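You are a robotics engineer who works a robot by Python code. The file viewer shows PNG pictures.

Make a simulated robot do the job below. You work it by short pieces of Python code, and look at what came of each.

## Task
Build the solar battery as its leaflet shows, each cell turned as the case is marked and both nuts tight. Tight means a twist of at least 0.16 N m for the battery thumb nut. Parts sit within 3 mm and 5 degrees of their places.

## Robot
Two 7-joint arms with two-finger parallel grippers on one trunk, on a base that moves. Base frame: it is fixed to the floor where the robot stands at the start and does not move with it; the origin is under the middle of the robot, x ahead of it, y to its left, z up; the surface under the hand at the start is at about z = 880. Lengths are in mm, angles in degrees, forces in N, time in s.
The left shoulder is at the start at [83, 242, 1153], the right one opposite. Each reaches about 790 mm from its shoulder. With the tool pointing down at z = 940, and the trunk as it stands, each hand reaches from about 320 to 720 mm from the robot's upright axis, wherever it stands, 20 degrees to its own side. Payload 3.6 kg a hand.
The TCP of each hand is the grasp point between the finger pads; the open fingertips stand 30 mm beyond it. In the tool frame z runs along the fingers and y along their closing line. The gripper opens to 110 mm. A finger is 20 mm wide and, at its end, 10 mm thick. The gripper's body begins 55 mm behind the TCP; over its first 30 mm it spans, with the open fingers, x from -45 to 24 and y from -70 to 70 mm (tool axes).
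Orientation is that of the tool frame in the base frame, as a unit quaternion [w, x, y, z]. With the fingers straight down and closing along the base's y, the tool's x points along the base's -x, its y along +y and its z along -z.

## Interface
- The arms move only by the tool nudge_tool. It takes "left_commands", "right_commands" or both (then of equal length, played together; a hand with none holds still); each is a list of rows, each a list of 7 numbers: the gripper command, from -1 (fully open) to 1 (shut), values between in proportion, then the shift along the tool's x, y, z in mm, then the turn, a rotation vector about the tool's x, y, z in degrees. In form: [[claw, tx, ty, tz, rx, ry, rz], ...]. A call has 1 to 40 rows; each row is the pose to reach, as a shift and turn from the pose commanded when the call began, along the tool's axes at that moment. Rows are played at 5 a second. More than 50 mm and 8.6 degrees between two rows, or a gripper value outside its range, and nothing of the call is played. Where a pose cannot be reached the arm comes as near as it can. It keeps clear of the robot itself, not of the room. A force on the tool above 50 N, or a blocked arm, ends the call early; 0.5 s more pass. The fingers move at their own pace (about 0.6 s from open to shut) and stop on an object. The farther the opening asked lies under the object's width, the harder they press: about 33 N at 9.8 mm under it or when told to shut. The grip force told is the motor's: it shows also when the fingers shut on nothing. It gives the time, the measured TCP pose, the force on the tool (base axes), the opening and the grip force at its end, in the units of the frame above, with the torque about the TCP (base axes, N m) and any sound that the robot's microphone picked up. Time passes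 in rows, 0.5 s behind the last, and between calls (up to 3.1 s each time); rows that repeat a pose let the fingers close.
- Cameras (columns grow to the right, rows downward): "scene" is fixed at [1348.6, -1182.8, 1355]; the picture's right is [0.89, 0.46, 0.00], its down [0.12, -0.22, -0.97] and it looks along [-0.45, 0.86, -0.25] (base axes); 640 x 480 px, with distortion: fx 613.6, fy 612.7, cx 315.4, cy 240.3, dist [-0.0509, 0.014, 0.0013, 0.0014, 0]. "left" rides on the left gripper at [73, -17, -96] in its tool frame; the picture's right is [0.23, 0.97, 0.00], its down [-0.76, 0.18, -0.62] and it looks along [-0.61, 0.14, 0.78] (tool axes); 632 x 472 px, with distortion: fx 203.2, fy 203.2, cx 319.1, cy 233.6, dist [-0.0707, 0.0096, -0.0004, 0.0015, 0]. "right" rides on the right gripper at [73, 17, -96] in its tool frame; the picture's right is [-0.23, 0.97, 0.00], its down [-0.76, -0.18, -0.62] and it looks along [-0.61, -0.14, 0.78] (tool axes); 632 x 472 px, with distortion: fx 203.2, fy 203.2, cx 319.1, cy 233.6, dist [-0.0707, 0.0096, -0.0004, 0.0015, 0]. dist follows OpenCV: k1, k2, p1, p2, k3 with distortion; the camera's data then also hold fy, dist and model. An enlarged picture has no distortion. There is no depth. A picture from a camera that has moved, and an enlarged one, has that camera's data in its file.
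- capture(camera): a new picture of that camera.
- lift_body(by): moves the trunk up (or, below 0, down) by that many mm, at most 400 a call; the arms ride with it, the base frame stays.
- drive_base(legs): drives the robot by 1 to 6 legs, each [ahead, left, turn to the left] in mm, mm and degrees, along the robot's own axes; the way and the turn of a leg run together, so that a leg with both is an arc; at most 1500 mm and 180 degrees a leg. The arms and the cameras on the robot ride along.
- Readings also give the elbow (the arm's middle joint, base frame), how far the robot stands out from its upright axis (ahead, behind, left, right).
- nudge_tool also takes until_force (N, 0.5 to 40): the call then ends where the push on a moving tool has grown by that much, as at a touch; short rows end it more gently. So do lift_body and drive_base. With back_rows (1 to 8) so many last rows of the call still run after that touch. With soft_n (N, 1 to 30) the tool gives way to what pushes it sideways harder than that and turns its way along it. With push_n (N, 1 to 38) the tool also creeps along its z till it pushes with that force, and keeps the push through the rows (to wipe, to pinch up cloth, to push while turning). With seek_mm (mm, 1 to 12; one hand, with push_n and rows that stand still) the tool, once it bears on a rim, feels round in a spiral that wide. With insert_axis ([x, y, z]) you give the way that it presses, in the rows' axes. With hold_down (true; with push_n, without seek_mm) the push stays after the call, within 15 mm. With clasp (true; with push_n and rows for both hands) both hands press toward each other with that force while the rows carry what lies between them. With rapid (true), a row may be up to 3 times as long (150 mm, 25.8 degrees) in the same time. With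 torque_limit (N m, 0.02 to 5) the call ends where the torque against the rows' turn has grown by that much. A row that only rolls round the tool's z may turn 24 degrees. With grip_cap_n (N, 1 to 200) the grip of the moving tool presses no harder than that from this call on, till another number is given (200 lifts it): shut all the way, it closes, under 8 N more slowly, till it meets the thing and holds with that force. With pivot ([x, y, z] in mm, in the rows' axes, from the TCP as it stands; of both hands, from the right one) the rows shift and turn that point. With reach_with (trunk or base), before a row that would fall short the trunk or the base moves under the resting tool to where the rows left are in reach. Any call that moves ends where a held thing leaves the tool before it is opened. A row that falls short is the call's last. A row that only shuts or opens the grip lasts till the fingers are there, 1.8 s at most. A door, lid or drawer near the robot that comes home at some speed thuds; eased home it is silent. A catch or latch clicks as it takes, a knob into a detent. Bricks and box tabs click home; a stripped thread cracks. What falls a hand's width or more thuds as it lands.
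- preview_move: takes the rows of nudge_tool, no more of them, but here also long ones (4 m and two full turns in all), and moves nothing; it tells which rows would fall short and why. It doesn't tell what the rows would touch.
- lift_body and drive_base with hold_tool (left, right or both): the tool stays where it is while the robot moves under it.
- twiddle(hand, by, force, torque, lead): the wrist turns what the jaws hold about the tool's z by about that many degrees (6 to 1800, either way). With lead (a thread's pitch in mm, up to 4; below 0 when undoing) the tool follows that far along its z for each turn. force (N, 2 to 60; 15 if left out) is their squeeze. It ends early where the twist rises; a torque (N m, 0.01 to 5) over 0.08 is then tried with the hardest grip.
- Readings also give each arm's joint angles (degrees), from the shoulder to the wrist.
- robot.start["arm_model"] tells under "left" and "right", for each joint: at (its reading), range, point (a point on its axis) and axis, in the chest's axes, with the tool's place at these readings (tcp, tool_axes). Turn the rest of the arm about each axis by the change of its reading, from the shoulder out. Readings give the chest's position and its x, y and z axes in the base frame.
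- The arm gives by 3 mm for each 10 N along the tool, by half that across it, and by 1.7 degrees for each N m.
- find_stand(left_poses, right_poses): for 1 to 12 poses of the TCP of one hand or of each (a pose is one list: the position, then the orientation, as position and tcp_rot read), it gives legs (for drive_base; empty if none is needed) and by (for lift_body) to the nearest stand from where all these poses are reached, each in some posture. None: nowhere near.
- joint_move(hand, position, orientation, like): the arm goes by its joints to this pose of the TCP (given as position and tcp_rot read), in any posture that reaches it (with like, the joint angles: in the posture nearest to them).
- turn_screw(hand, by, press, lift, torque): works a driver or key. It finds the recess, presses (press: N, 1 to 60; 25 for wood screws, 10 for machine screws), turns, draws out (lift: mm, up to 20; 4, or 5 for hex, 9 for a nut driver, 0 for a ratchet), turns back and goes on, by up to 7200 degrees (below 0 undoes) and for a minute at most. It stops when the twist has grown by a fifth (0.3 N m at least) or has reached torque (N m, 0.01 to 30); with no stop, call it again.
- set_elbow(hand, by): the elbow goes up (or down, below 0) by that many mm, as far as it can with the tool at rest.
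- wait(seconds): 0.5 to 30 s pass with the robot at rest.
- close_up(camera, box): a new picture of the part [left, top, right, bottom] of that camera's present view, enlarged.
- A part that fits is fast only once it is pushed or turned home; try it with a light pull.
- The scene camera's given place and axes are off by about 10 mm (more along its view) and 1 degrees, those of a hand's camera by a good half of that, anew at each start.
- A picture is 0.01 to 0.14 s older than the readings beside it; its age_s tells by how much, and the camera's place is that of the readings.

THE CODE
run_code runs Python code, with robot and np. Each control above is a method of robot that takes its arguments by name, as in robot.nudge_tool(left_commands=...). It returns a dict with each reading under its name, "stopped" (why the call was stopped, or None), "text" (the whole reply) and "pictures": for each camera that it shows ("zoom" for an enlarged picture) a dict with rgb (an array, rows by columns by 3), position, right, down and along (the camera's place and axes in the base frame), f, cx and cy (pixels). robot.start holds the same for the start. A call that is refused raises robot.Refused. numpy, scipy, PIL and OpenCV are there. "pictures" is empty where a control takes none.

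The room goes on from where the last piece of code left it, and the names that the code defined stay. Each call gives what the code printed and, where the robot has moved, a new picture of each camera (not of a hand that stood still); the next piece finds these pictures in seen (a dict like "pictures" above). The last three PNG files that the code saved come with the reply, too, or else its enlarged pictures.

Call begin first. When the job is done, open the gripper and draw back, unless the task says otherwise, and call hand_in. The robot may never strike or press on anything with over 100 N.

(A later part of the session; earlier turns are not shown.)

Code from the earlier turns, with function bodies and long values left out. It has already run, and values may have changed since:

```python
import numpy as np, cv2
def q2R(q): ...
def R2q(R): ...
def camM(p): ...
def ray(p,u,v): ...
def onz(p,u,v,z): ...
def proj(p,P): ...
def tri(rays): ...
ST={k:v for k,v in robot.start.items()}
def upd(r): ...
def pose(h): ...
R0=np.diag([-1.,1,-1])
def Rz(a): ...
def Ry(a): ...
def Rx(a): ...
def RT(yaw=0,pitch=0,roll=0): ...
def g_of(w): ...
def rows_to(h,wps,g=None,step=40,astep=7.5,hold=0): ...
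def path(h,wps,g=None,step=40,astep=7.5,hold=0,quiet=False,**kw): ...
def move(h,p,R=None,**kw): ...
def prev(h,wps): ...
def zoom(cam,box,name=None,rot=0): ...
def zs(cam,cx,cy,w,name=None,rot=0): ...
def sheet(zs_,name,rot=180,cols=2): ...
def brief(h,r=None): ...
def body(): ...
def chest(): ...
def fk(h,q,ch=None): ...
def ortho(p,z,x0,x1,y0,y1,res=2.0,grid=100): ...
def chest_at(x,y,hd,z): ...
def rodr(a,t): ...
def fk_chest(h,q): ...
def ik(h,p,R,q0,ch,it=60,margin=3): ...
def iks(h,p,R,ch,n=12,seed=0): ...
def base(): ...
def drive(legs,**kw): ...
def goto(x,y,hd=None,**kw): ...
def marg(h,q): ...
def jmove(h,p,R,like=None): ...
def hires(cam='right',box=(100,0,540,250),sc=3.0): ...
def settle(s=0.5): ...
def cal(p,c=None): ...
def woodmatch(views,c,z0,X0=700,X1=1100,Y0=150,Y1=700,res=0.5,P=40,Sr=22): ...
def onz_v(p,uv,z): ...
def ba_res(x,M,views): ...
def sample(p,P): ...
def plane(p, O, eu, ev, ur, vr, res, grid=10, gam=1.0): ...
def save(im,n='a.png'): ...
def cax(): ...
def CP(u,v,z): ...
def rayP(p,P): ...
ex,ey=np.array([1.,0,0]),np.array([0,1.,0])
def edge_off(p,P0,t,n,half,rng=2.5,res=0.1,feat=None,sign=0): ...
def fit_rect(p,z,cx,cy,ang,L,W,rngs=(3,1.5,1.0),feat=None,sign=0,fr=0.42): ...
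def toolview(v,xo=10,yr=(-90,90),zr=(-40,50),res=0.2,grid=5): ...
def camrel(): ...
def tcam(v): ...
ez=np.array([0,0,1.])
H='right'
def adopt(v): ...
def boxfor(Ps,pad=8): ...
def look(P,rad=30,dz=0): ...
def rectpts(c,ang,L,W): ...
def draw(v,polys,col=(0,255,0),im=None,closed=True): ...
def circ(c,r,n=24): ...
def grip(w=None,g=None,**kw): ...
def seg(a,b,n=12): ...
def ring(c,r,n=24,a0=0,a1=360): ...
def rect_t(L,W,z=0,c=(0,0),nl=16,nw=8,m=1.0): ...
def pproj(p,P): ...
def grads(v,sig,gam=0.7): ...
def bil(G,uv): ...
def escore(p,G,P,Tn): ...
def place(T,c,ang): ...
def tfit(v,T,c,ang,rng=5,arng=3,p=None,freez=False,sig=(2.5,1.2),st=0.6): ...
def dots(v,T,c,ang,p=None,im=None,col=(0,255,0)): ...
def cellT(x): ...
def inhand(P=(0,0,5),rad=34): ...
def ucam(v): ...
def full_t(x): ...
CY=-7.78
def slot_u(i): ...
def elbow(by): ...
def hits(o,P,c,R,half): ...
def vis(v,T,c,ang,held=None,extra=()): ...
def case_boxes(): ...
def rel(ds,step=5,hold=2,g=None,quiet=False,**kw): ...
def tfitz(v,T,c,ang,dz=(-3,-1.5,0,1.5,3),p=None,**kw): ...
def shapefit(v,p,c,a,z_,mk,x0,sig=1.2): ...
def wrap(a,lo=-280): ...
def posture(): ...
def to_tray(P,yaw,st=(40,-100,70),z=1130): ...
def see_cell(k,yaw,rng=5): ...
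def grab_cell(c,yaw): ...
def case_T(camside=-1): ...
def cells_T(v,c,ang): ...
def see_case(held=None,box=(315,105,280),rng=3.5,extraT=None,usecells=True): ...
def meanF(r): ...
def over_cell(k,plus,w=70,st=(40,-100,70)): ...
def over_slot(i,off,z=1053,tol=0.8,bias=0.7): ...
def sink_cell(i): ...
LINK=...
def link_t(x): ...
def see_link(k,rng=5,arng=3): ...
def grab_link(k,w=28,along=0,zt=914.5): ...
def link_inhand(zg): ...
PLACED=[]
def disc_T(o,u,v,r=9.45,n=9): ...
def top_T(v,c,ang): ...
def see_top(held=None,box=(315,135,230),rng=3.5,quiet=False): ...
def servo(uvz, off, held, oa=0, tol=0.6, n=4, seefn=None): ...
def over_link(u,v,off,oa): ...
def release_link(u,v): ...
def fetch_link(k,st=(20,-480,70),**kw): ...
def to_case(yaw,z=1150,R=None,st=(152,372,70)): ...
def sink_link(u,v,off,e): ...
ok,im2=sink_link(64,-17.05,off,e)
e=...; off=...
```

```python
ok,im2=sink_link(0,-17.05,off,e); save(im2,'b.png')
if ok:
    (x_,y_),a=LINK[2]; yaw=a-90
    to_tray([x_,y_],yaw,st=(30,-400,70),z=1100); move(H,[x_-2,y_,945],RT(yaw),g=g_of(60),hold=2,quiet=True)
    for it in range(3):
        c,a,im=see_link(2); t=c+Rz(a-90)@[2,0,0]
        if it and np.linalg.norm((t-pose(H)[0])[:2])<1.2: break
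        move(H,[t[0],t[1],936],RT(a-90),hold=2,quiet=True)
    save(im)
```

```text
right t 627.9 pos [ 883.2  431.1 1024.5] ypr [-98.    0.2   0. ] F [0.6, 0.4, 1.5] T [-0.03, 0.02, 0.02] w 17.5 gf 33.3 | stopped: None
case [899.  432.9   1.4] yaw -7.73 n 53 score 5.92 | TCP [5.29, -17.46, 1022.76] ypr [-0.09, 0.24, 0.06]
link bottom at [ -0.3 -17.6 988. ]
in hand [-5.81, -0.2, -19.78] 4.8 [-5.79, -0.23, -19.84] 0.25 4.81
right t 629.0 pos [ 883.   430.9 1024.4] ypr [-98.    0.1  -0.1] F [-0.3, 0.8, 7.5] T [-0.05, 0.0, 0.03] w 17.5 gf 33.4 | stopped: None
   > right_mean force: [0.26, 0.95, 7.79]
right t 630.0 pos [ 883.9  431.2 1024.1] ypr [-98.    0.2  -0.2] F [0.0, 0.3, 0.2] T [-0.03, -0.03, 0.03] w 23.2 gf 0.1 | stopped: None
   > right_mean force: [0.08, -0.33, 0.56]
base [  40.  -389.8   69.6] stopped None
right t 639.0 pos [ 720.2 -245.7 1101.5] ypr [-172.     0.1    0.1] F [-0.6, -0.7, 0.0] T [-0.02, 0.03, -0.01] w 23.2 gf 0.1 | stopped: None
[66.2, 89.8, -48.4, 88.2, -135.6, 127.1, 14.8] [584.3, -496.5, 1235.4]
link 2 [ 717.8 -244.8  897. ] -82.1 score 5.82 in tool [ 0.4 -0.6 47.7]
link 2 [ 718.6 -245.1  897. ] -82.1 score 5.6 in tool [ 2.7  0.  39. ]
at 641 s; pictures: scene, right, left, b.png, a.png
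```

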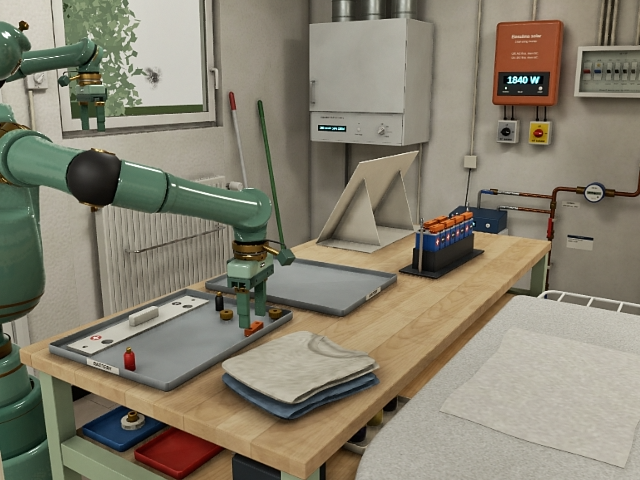

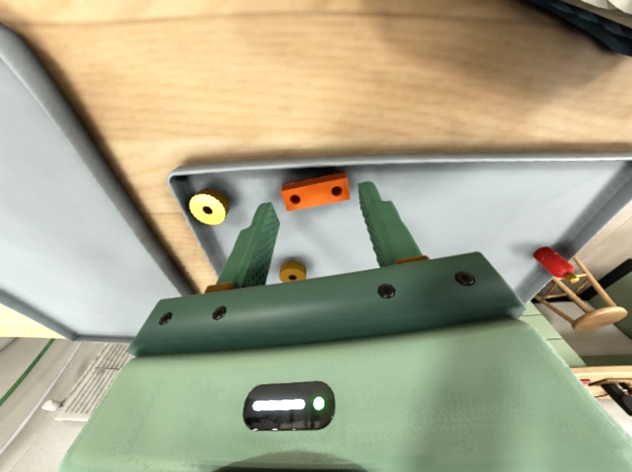

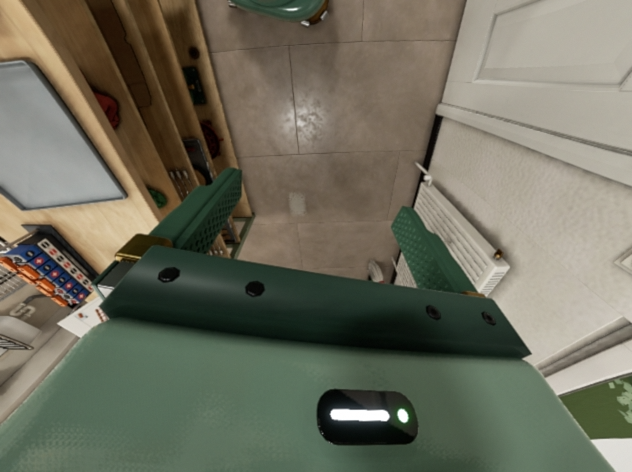

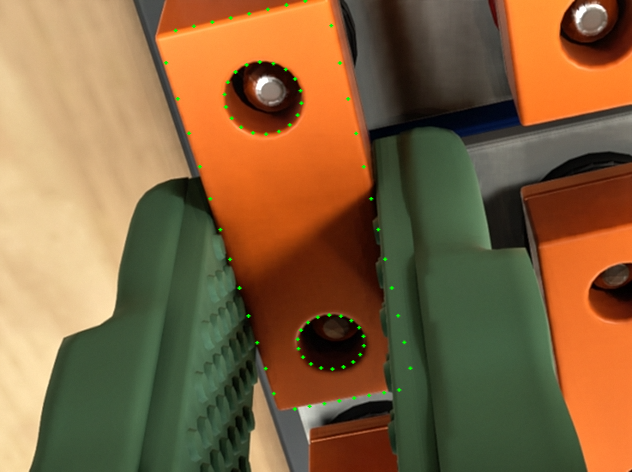

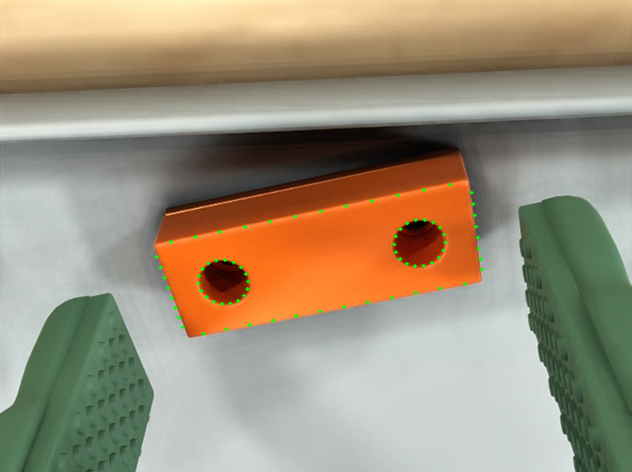

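```python
r=move(H,[t[0],t[1],916],RT(a-90),step=4,hold=1,until_force=4); assert not r['stopped']
grip(g=1,grip_cap_n=6); grip(g=1,grip_cap_n=15); assert 48<ST['right_gripper_width']<52
rel([[0,0,8],[-60,-55,8]],step=10,hold=2,quiet=True)
r=rel([0,0,-12],step=1.5,until_force=2.5)
grip(60,grip_cap_n=200); rel([0,0,45],step=10,hold=1,quiet=True)
LINK[2]=((c[0]-60,c[1]-55),a)
move(H,[c[0]-60,c[1]-55,960],RT(a),g=g_of(28),hold=2,quiet=True)
off,oa,im0=grab_link(2)
e,im,c,a=over_link(-64,-17.05,off,0); save(np.hstack([im0,im])); print(ST['right_joint angles'])
```

```text
right t 642.4 pos [ 715.3 -244.8  916.1] ypr [-172.    -0.2    0.2] F [0.6, -0.1, 0.4] T [-0.01, -0.01, 0.0] w 60.2 gf 0.0 | stopped: None
right t 644.2 pos [ 715.1 -244.7  916.3] ypr [-172.4   -0.2    0.4] F [-1.2, -0.4, 0.6] T [0.07, 0.04, 0.02] w 49.4 gf 6.9 | stopped: None
   > right_mean force: [-0.04, -0.26, 0.36]
right t 644.8 pos [ 715.6 -245.   916.3] ypr [-172.4   -0.2    0.4] F [-0.2, 0.4, 1.0] T [0.01, 0.0, -0.07] w 49.2 gf 15.5 | stopped: None
   > right_mean force: [-0.11, 0.27, 1.1]
right t 649.4 pos [ 655.2 -299.7  917. ] ypr [-172.4    0.     0.3] F [0.1, 0.3, 1.5] T [0.01, -0.02, 0.0] w 49.2 gf 15.3 | stopped: stopped in row 8 (right hand): the force on the tool changed by as much as was asked; the commanded pose now lies on the row's line, as far along as the tool got
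   > stopped in row 8 (right hand): the force on the tool changed by as much as was asked; the commanded pose now lies on the row's line, as far along as the tool got
right t 650.0 pos [ 656.3 -300.9  916.3] ypr [-172.4    0.1    0.3] F [0.2, -0.4, 0.4] T [0.0, -0.04, -0.01] w 59.8 gf 0.1 | stopped: None
   > right_mean force: [0.01, 0.05, 0.42]
link 2 [ 655.6 -300.7  897. ] -82.0 score 5.74 in tool [ 0.9 -0.9 61.2]
link 2 [ 654.5 -300.8  897. ] -82.1 score 5.64 in tool [ 0.4 -0.6 41.2]
right t 657.1 pos [ 656.9 -299.4  915.5] ypr [-81.9  -0.1  -0.1] F [0.1, 0.2, -0.7] T [0.0, 0.0, 0.0] w 28.4 gf 0.1 | stopped: None
right t 658.3 pos [ 656.8 -299.9  915.6] ypr [-82.   -0.1  -0.1] F [0.4, 0.7, 1.5] T [-0.01, 0.02, -0.01] w 17.8 gf 4.9 | stopped: None
   > right_mean force: [0.19, 0.04, 0.24]
right t 659.0 pos [ 657.  -299.7  915.6] ypr [-82.   -0.1  -0.1] F [-0.1, -0.7, 1.7] T [0.0, -0.07, 0.01] w 16.7 gf 32.5 | stopped: None
   > right_mean force: [-0.17, 0.06, 0.92]
right t 660.0 pos [ 656.6 -300.2  942.2] ypr [-82.   -0.1  -0.1] F [1.0, 0.1, 0.1] T [0.04, -0.02, 0.0] w 16.7 gf 33.1 | stopped: None
in hand [0.4, -0.05, -18.5] 4.91 [0.67, -0.01, -18.91] 0.36 4.88
base [144.6 362.   70. ] stopped None
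case [900.  432.2  -0.5] yaw -7.61 n 75 score 6.83 | TCP [-65.01, -17.85, 1044.46] ypr [-0.27, -0.0, -0.03]
case [900.  433.   -0.2] yaw -7.66 n 72 score 6.72 | TCP [-64.12, -16.67, 1037.11] ypr [0.31, -0.07, -0.02]
error [0.51, 0.36, -0.8] 0.31
[-27.8, 101.6, 19.3, 68.2, -103.8, 95.2, -59.2]
at 675 s; pictures: scene, right, left, a.png
```

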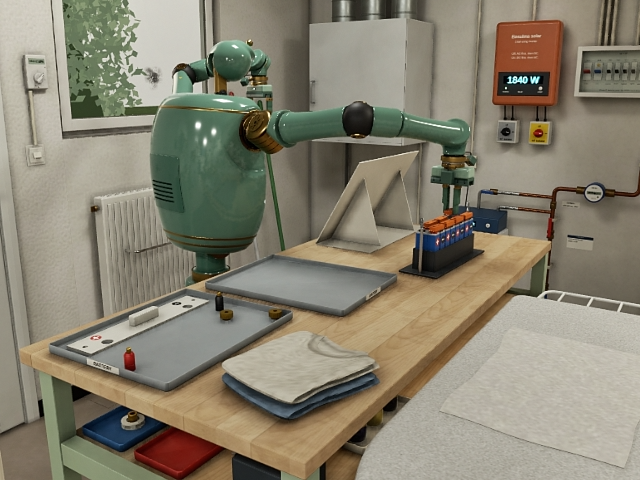

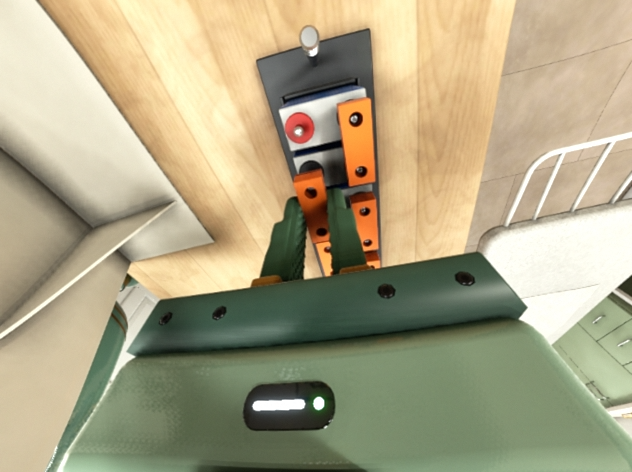

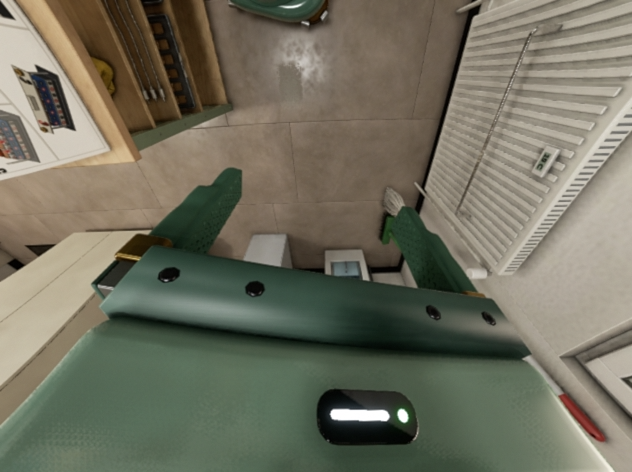

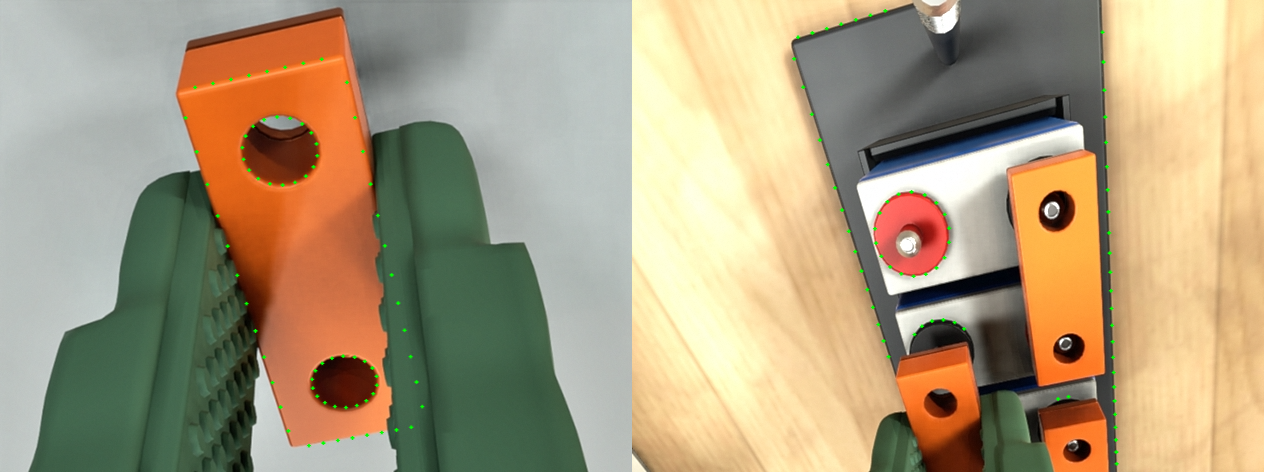

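```python
ok,im2=sink_link(-64,-17.05,off,e); save(im2,'b.png')
if ok:
    to_tray([627,-484],-98,st=(0,-600,70),z=1100)
    move(H,[627,-484,985],RT(-98),g=g_of(30),hold=2); P1=look([627,-484,882],22,45)
    move(H,[627,-484,985],RT(-185),hold=2); P2=look([627,-484,882],22,45)
    save(np.hstack([P1['rgb'],P2['rgb']]))
```

```text
right t 678.4 pos [ 892.9  500.1 1024.6] ypr [-97.4  -0.1  -0.1] F [-0.4, 0.9, 1.3] T [0.04, 0.05, -0.02] w 16.7 gf 32.8 | stopped: None
case [900.  432.9   0.9] yaw -7.65 n 66 score 6.49 | TCP [-64.3, -16.05, 1023.43] ypr [0.21, -0.12, -0.05]
link bottom at [-63.7 -16.1 989.5]
in hand [0.8, -0.06, -18.91] 5.34 [0.56, -0.01, -18.53] 0.12 5.41
right t 679.5 pos [ 892.6  500.4 1024.5] ypr [-97.4  -0.2  -0. ] F [-1.3, -1.9, 7.9] T [0.04, 0.03, 0.0] w 16.7 gf 33.4 | stopped: None
   > right_mean force: [0.26, -1.57, 7.86]
right t 681.2 pos [ 893.2  500.5 1025.1] ypr [-97.4   0.   -0.2] F [-1.0, 0.4, -0.6] T [0.01, -0.02, 0.01] w 23.7 gf 0.1 | stopped: None
   > right_mean force: [-0.16, -0.13, -0.44]
base [  -4.9 -607.4   69.9] stopped None
right t 690.8 pos [ 627.9 -482.8 1098.4] ypr [-98.   -0.3   0.4] F [-0.6, -0.6, 0.0] T [0.01, 0.01, 0.0] w 23.7 gf 0.0 | stopped: None
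[42.2, 105.0, -36.1, 104.1, -112.0, 106.1, -40.5] [527.0, -755.2, 1293.0]
right t 692.0 pos [ 625.6 -486.7  986.9] ypr [-98.    0.2  -0.1] F [0.3, -0.1, 0.4] T [0.03, 0.03, 0.03] w 29.6 gf 0.0 | stopped: None
   > right_mean force: [0.12, 0.36, -0.43]
right t 694.8 pos [ 629.5 -482.7  986.4] ypr [174.6   0.3   0. ] F [-0.2, -0.4, -0.5] T [-0.02, 0.0, -0.03] w 29.6 gf 0.1 | stopped: None
   > right_mean force: [-0.16, 0.31, 0.24]
at 695 s; pictures: scene, right, left, b.png, a.png
```

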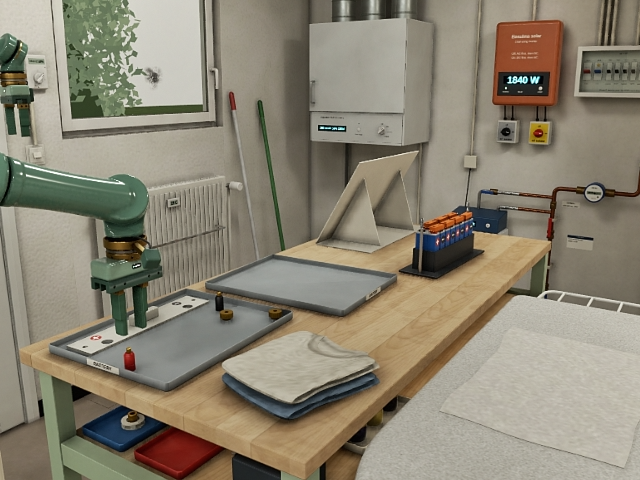

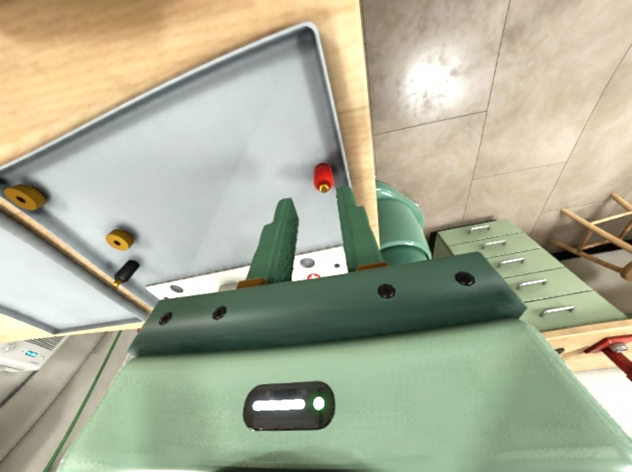

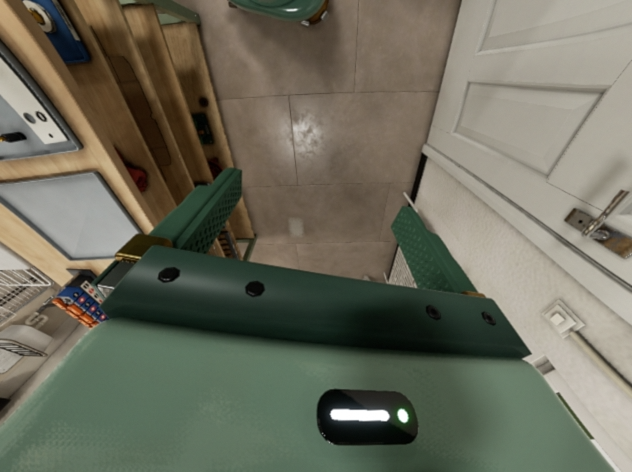

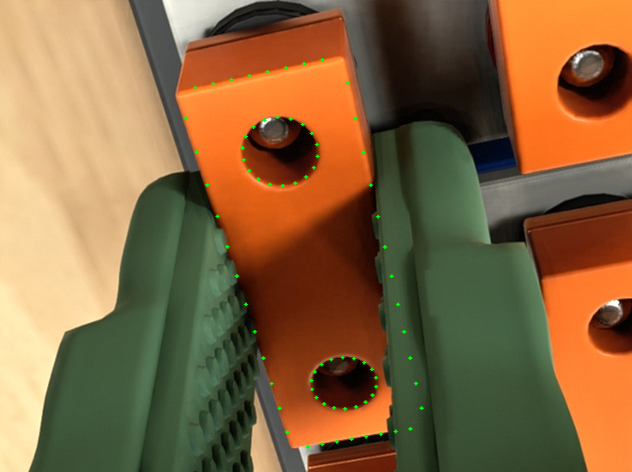

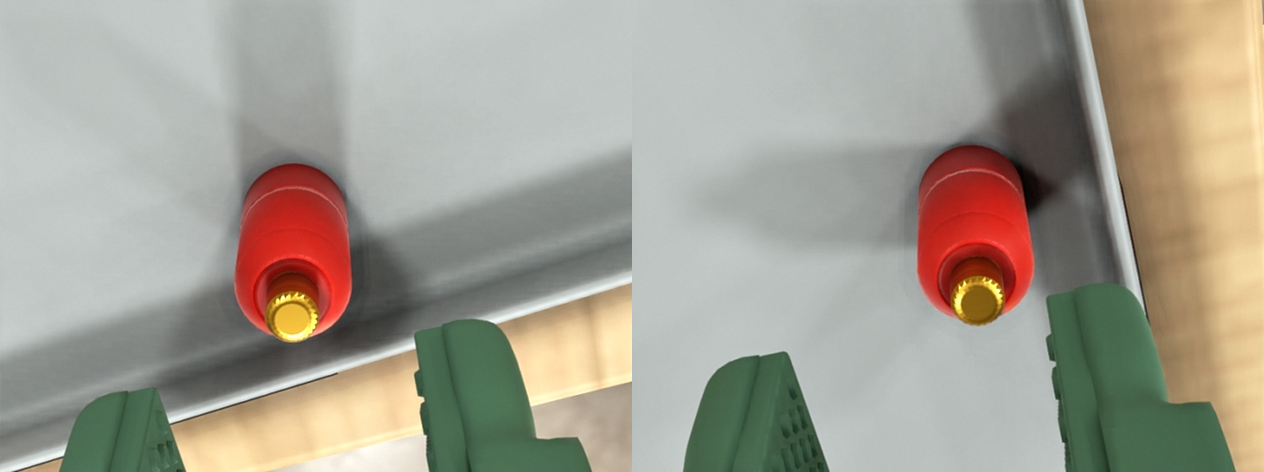

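```python
Pt,e_=tri([ray(cal(P1),292,320),ray(cal(P2),346,303)]); print(Pt,e_)
zs_=zoom('scene',[76,318,183,398]); d=np.dot(Pt-zs_['position'],zs_['along']); print('mm/px',d/zs_['f'])
a=plane(cal(P1),[Pt[0],Pt[1],0],Rz(-8)@ex,ez,(-20,20),(860,950),0.19,5)
b=plane(cal(P1),[Pt[0],Pt[1],Pt[2]],Rz(-8)@ex,Rz(-8)@ey,(-20,20),(-45,45),0.19,5)
save(np.hstack([zs_['rgb'][:472],a[:472],b[:472]]))
```

```text
[ 622.7 -487.8  921.8] [0.5103526639594225, 0.5103526639591262]
mm/px 0.2870795320026441
at 695 s; pictures: a.png
```

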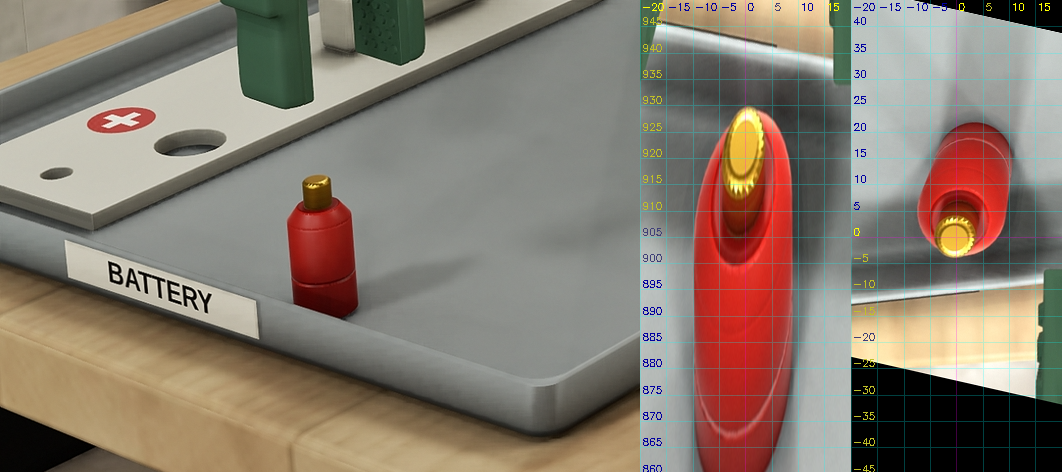

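```python
def post_T(o,c,sil=True,Hh=40.,r=9.,rt=3.7):
    d=np.array(o)-np.array(c); a=np.degrees(np.arctan2(d[1],d[0])); b=np.degrees(np.arccos(r/np.hypot(d[0],d[1])))
    T=[ring([0,0,0.3],r,14,a-60,a+60),ring([0,0,Hh-0.8],rt,12,a+90,a+270),ring([0,0,Hh],2.5,12)]
    if sil:
        for s in(1,-1):
            q=Rz(a+s*b)@[r,0,0]; T.append(seg(q+[0,0,2],q+[0,0,25],10))
    return np.vstack(T)
def see_post(c,rng=4):
    c=np.array([c[0],c[1],882.]); z=look(c,22,45); T=post_T(cal(z)['position'],c); c,_,s=tfit(z,T,c,0,rng=rng,arng=0,st=0.4); p,R=pose(H)
    print('post',c,'score',round(s,2),'in tool',R.T@(c-p)); return c,dots(z,T,c,0)
def post_inhand(zg):
    z=inhand((0,0,-zg-20),30); pu=ucam(z); T=post_T(pu['position'],[0,0,zg],False)
    c1,_,s1=tfit(z,T,[0,0,zg],0,rng=3,arng=0,p=pu,st=0.4); c2,_,s2=tfit(z,T,c1,0,rng=0.8,arng=0,p=pu,freez=True,st=0.4)
    print('in hand',np.round(c1,2).tolist(),round(s1,2),np.round(c2,2).tolist(),round(s2,2)); return c1,c2,np.hstack([dots(z,T,c1,0,p=pu),dots(z,T,c2,0,p=pu)])
def over_post(c,yaw):
    move(H,[c[0],c[1],965],RT(yaw),g=g_of(30),hold=2,quiet=True)
    for it in range(4):
        c,im=see_post(c)
        if it and np.linalg.norm((c-pose(H)[0])[:2])<0.9: break
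        move(H,[c[0],c[1],958],RT(yaw),hold=2,quiet=True)
    return c,im
move(H,[622.7,-487.8,985],RT(-98),hold=1,quiet=True)
c,im=over_post([622.7,-487.8],-98); save(im)
```

```text
post [ 622.  -489.2  882. ] score 5.38 in tool [ 1.9  0.7 81.4]
post [ 622.7 -489.8  882. ] score 4.96 in tool [-0.5 -0.7 75.8]
at 699 s; pictures: scene, right, a.png
```

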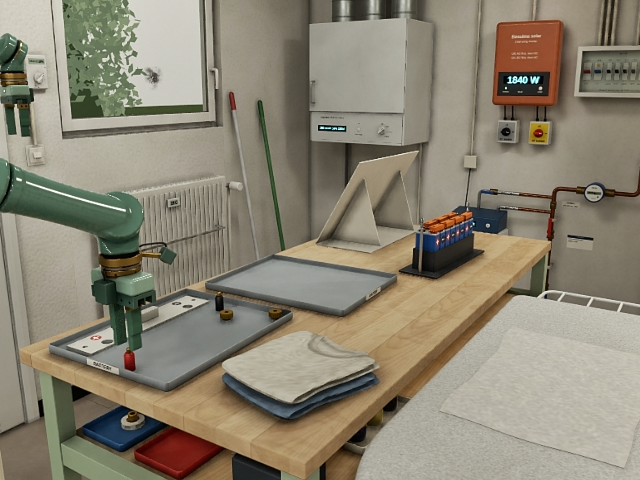

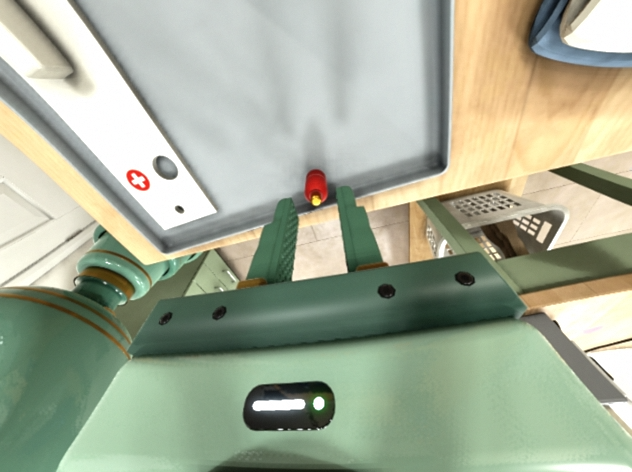

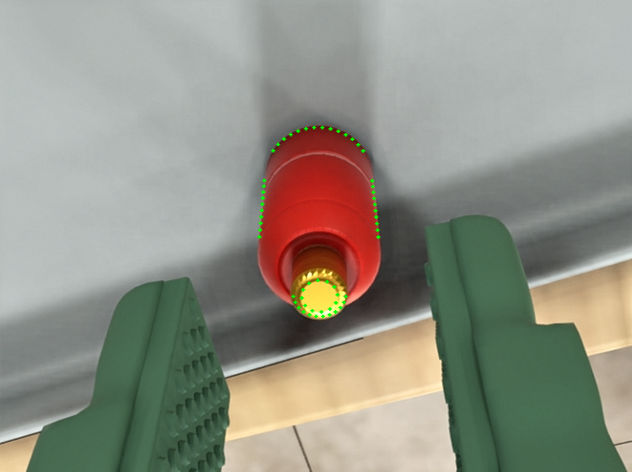

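```python
def grab_post(c,yaw):
    r=move(H,[c[0],c[1],919],RT(yaw),step=5,hold=1,until_force=4); assert not r['stopped']
    z1=ST['right_position'][2]
    grip(g=1,grip_cap_n=5); grip(g=1,grip_cap_n=200); assert 15<ST['right_gripper_width']<20
    z1=(z1+ST['right_position'][2])/2
    rel([0,0,30],step=10,hold=1,quiet=True)
    return post_inhand(882-z1)
def over_stud(u,v,off):
    to_case(CY-90,z=1110); Rn=RT(CY-90)
    move(H,CP(u,v,1068)-Rn@R0@off,Rn,quiet=True); posture()
    r=move(H,CP(u,v,1010)-Rn@R0@off,Rn,step=15,hold=2,quiet=True,until_force=4); assert not r['stopped']
    held=(R0@(off+[0,0,20]),(10.5,10.5,21))
    return servo(np.array([u,v,1003.5]),off,held,0,tol=0.5,n=5)
c1,c2,im0=grab_post(c,-98); save(im0,'b.png'); off=(c1+c2)/2
e,im,c,a=over_stud(-112,-17.05,off); save(im)
```

```text
right t 701.0 pos [ 623.8 -487.8  921.2] ypr [-98.  -0.   0.] F [0.4, -0.3, -0.3] T [0.01, 0.03, -0.04] w 29.6 gf 0.1 | stopped: None
right t 702.2 pos [ 624.1 -487.8  921.4] ypr [-98.   -0.1  -0.1] F [0.7, -0.6, 0.0] T [0.0, 0.02, -0.01] w 17.5 gf 9.8 | stopped: None
   > right_mean force: [-0.29, -0.09, 0.1]
right t 702.8 pos [ 621.9 -487.4  921. ] ypr [-98.  -0.   0.] F [0.3, 0.3, 1.1] T [0.02, -0.02, 0.02] w 17.3 gf 33.0 | stopped: None
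   > right_mean force: [0.21, 0.03, 0.89]
in hand [0.78, -0.25, -39.1] 4.82 [-1.04, 0.08, -35.36] 6.39
base [160.1 376.3  69.8] stopped None
case [899.7 433.5   0.5] yaw -7.64 n 64 score 6.68 | TCP [-110.87, -18.31, 1047.07] ypr [0.0, -0.1, 0.21]
case [900.5 433.3   1.8] yaw -7.68 n 61 score 6.69 | TCP [-111.98, -17.33, 1041.51] ypr [0.08, -0.12, 0.25]
error [-0.19, -0.2, 0.78] 0.08
at 721 s; pictures: scene, right, left, b.png, a.png
```

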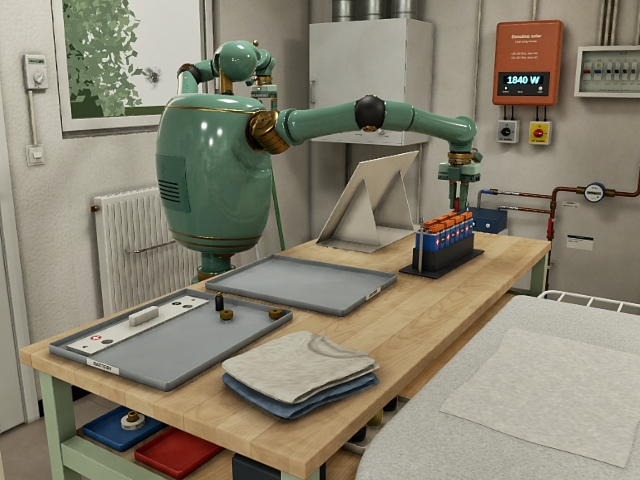

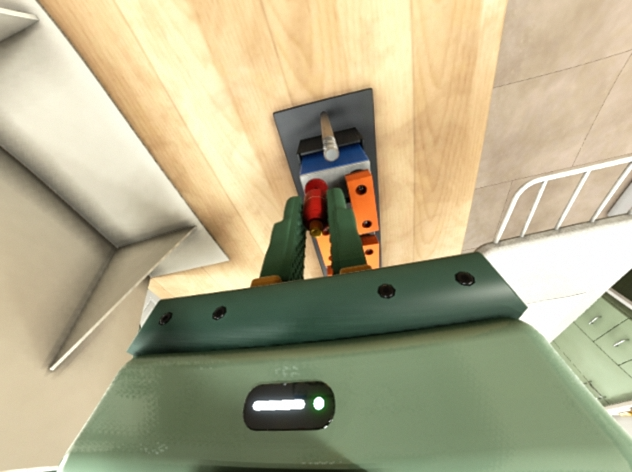

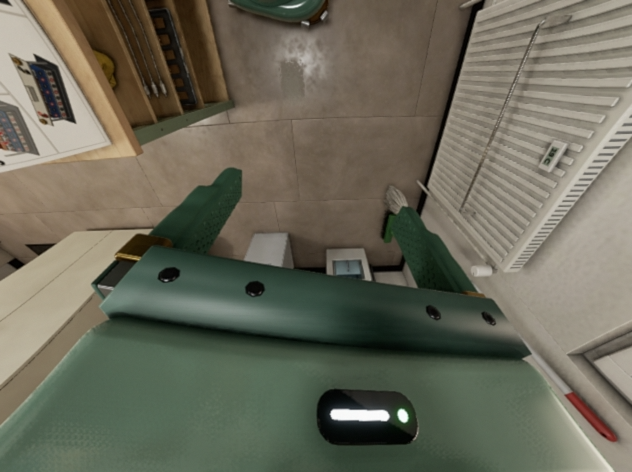

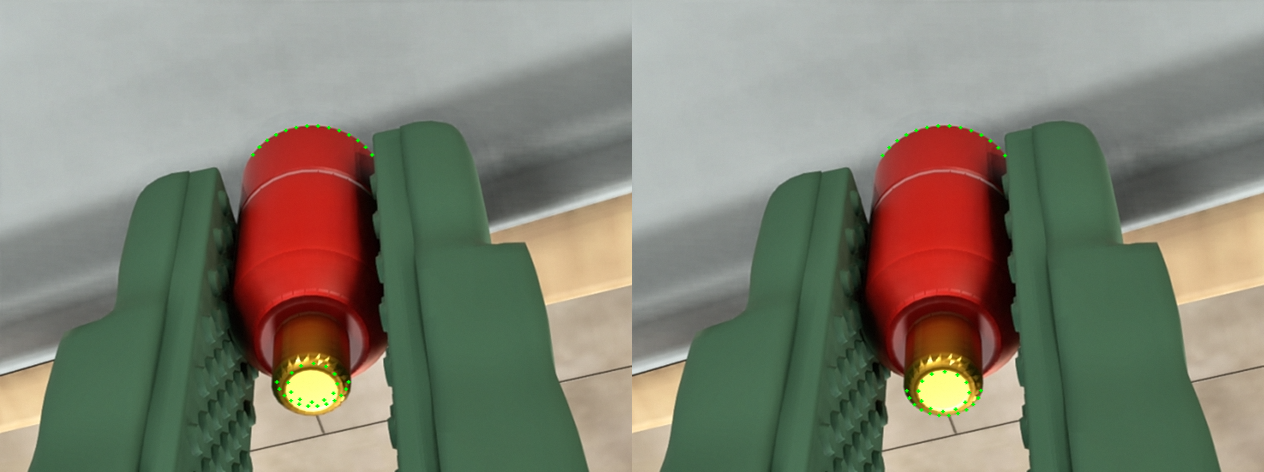

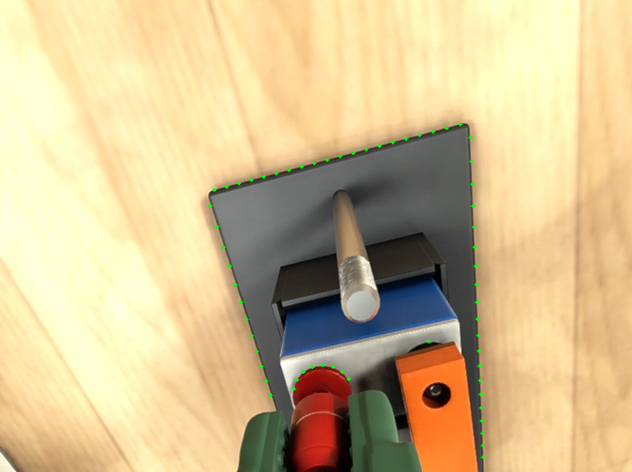

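```python
r=rel([0,0,-19],step=1.5,hold=2,until_force=5)
held=(R0@(off+[0,0,20]),(10.5,10.5,21))
zv,c,a,im=see_top(held); p,R=pose(H); print(Rz(-a)@(p+R@R0@off-c))
_,_,im2=post_inhand(off[2]); save(np.hstack([im,im2[:,632:]]))
zoom('scene',[420,170,500,250],'b.png');
```

```text
right t 724.4 pos [ 898.7  547.1 1028.5] ypr [-97.7   0.3  -0.2] F [0.9, -0.7, 1.3] T [0.0, -0.03, -0.01] w 17.3 gf 33.3 | stopped: stopped in row 13 (right hand): the force on the tool changed by as much as was asked; the commanded pose now lies on the row's line, as far along as the tool got
   > stopped in row 13 (right hand): the force on the tool changed by as much as was asked; the commanded pose now lies on the row's line, as far along as the tool got
case [900.3 433.3   0.8] yaw -7.72 n 54 score 6.62 | TCP [-112.17, -17.15, 1027.6] ypr [0.09, 0.11, -0.18]
[-112.2  -17.3  990.4]
in hand [0.25, -0.13, -37.23] 4.25 [0.5, -0.05, -38.06] 4.47
at 724 s; pictures: scene, right, a.png, b.png
```

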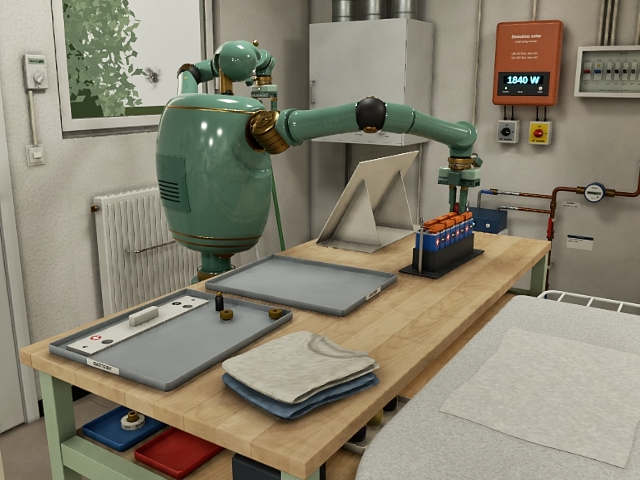

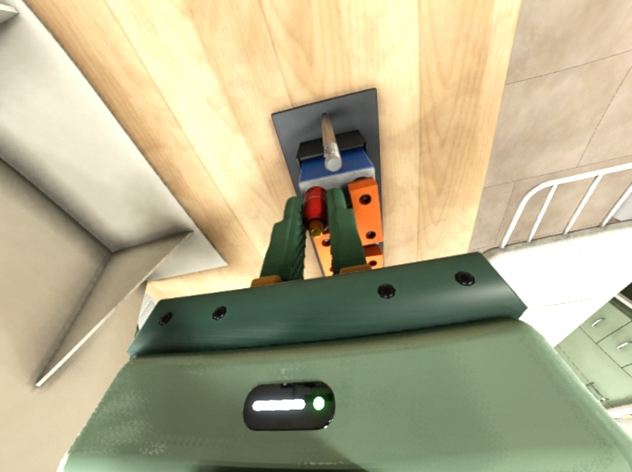

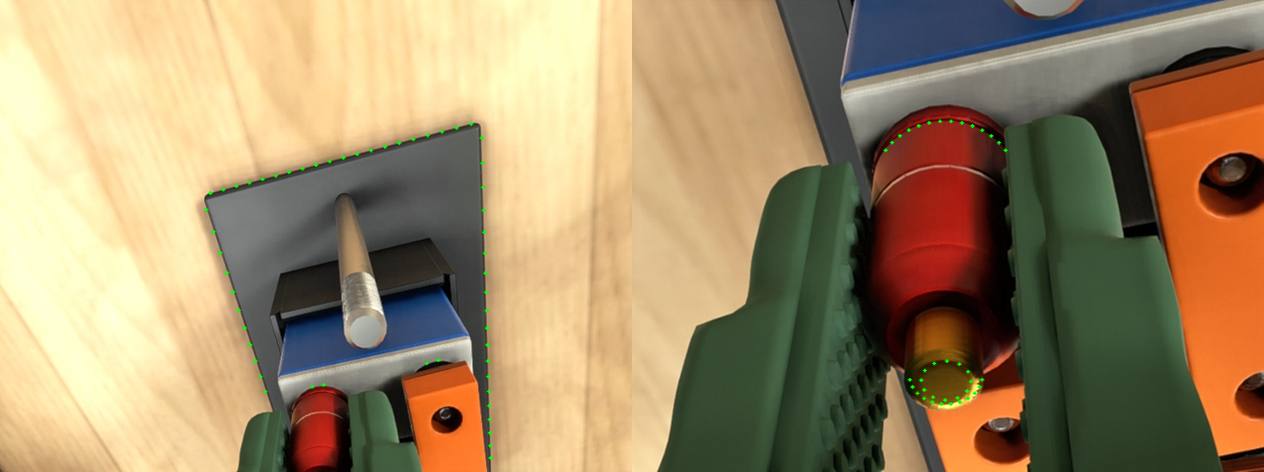

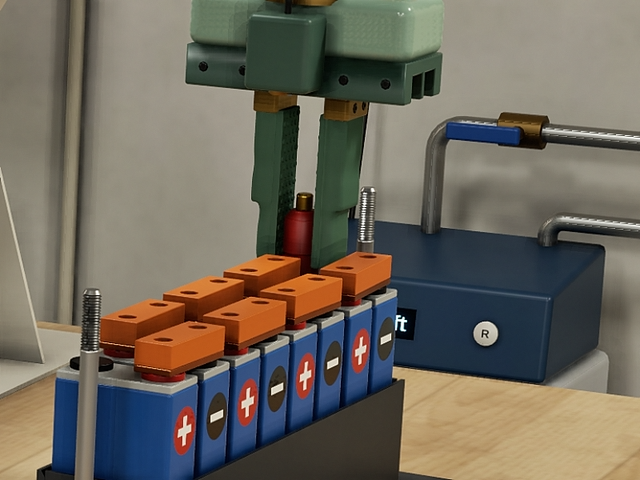

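```python
r=rel([0,0,-3],step=1,until_force=10); grip(24.5); rel([0,0,55],step=8,hold=1,quiet=True); PLACED.append((-112,-17.05,1010,(9.5,9.5,22)))
zp=look(CP(-112,-17,990),25,40); save(zp['rgb'],'b.png')
_pT=post_T
def post_T(o,c,sil=True,Hh=42.,r=9.,rt=3.7): return _pT(o,c,sil,Hh,r,rt)
to_tray([583.4,-178],-98,st=(10,-380,70),z=1100)
c,im=over_post([583.4,-178],-98); save(im)
```

```text
right t 725.6 pos [ 898.4  546.6 1028.5] ypr [-97.7   0.1  -0.2] F [-1.2, 0.2, 7.6] T [0.01, 0.01, 0.01] w 17.3 gf 32.8 | stopped: None
   > right_mean force: [-0.8, -0.32, 7.39]
right t 726.6 pos [ 900.4  548.1 1028.8] ypr [-97.7   0.3  -0.2] F [0.6, -0.2, -0.2] T [0.01, 0.01, -0.01] w 24.7 gf 0.0 | stopped: None
   > right_mean force: [-0.14, 0.35, 0.49]
base [   9.6 -381.4   69.7] stopped None
right t 735.9 pos [ 585.1 -177.9 1099.2] ypr [-98.2   0.2  -0.1] F [-0.9, 0.2, -0.5] T [0.02, 0.0, -0.02] w 24.7 gf 0.0 | stopped: None
elbow [564.1, -464.6, 1236.4] [73.4, 85.0, -57.1, 107.1, -132.8, 125.1, -34.2]
[73.4, 85.0, -57.1, 107.1, -132.8, 125.1, -34.2] [564.1, -464.6, 1236.4]
post [ 581.2 -178.2  882. ] score 5.54 in tool [ 0.6  0.8 82.3]
post [ 581.4 -176.5  882. ] score 5.94 in tool [ 0.2 -0.7 76.5]
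at 740 s; pictures: scene, right, left, b.png, a.png
```

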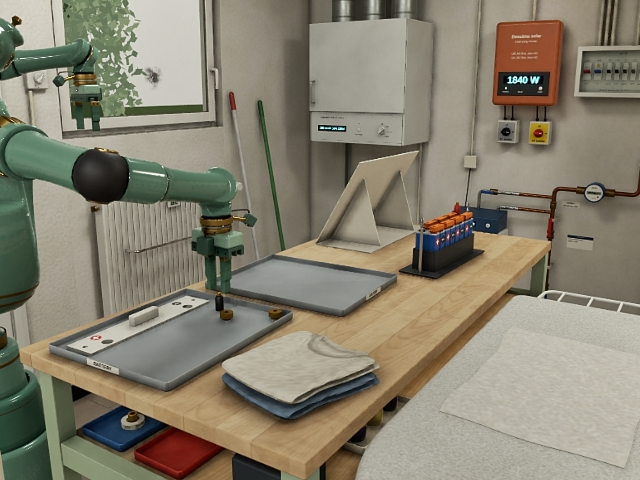

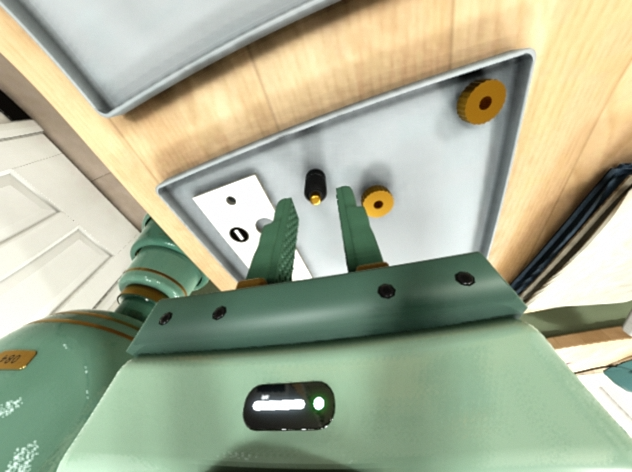

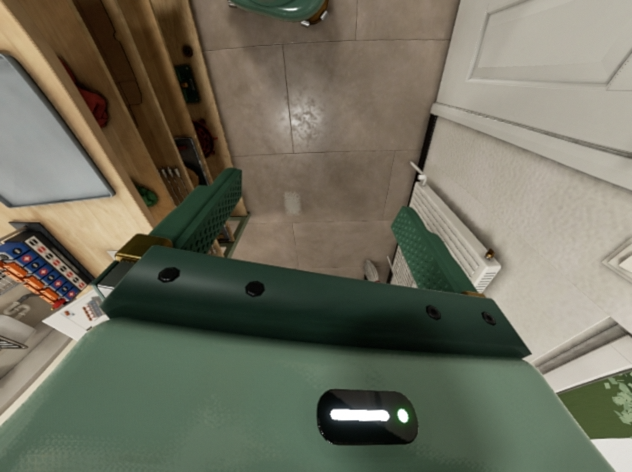

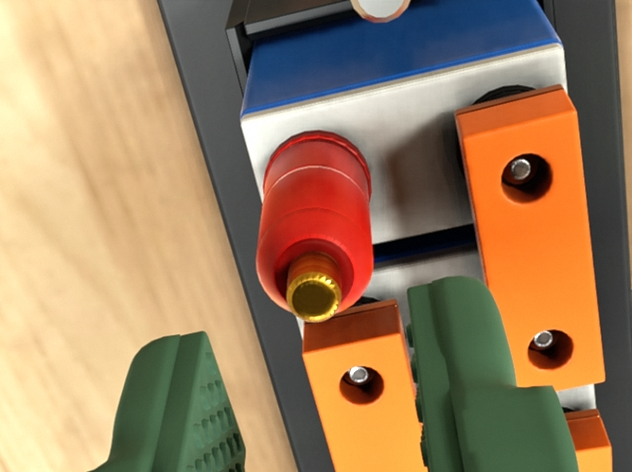

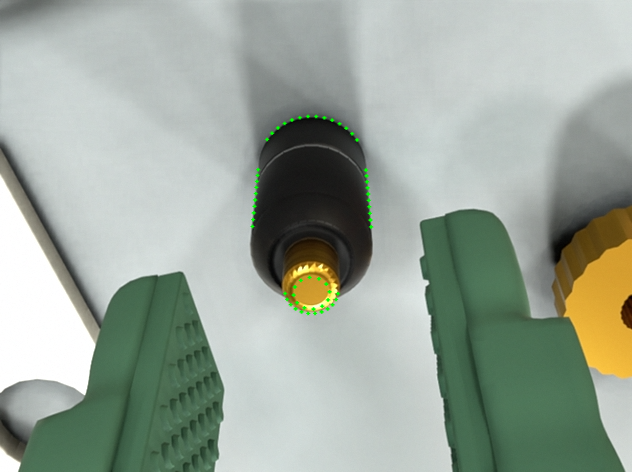

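```python
c1,c2,im0=grab_post(c,-98); save(im0,'b.png'); off=(c1+c2)/2
to_case(CY-90,z=1110)
Rn=RT(CY-270); P=CP(112,-17.05,1072)-Rn@R0@off
path(H,[((P+pose(H)[0])/2,RT(CY-180)),(P,Rn)]); posture()
r=move(H,CP(112,-17.05,1010)-Rn@R0@off,Rn,step=15,hold=2,quiet=True,until_force=4); assert not r['stopped']
held=(R0@(off+[0,0,21]),(10.5,10.5,22))
e,im,c,a=servo(np.array([112,-17.05,1003.5]),off,held,180,tol=0.5,n=5); save(im); print(ST['right_joint angles'])
```

```text
right t 741.6 pos [ 580.5 -175.4  918.5] ypr [-98.1  -0.2  -0. ] F [-0.1, 0.5, 0.3] T [-0.01, 0.0, -0.02] w 29.9 gf 0.1 | stopped: None
right t 743.6 pos [ 580.3 -175.5  918.8] ypr [-98.2  -0.    0. ] F [-0.5, -0.1, 0.7] T [0.0, 0.02, 0.0] w 17.5 gf 6.7 | stopped: None
   > right_mean force: [0.09, 0.03, 0.23]
right t 744.2 pos [ 580.4 -175.1  918.3] ypr [-98.2  -0.    0. ] F [0.4, 0.7, 0.0] T [-0.01, 0.0, 0.02] w 16.7 gf 33.1 | stopped: None
   > right_mean force: [-0.24, -0.07, 0.2]
in hand [1.32, -0.21, -36.4] 5.49 [2.23, -0.4, -38.19] 6.71
base [152.3 385.1  69.9] stopped None
right t 761.8 pos [ 867.2  323.2 1111.2] ypr [82.1  0.  -0.2] F [0.2, -0.3, -0.4] T [0.0, 0.02, -0.01] w 16.7 gf 33.1 | stopped: None
case [901.4 431.1   0.1] yaw -7.83 n 54 score 5.32 | TCP [113.76, -17.14, 1045.4] ypr [180.2, -0.04, -0.08]
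error [0.02, 0.27, 4.61] 0.2
[102.9, 116.5, -94.8, 89.5, -129.9, 111.8, 104.2]
at 765 s; pictures: scene, right, left, b.png, a.png
```

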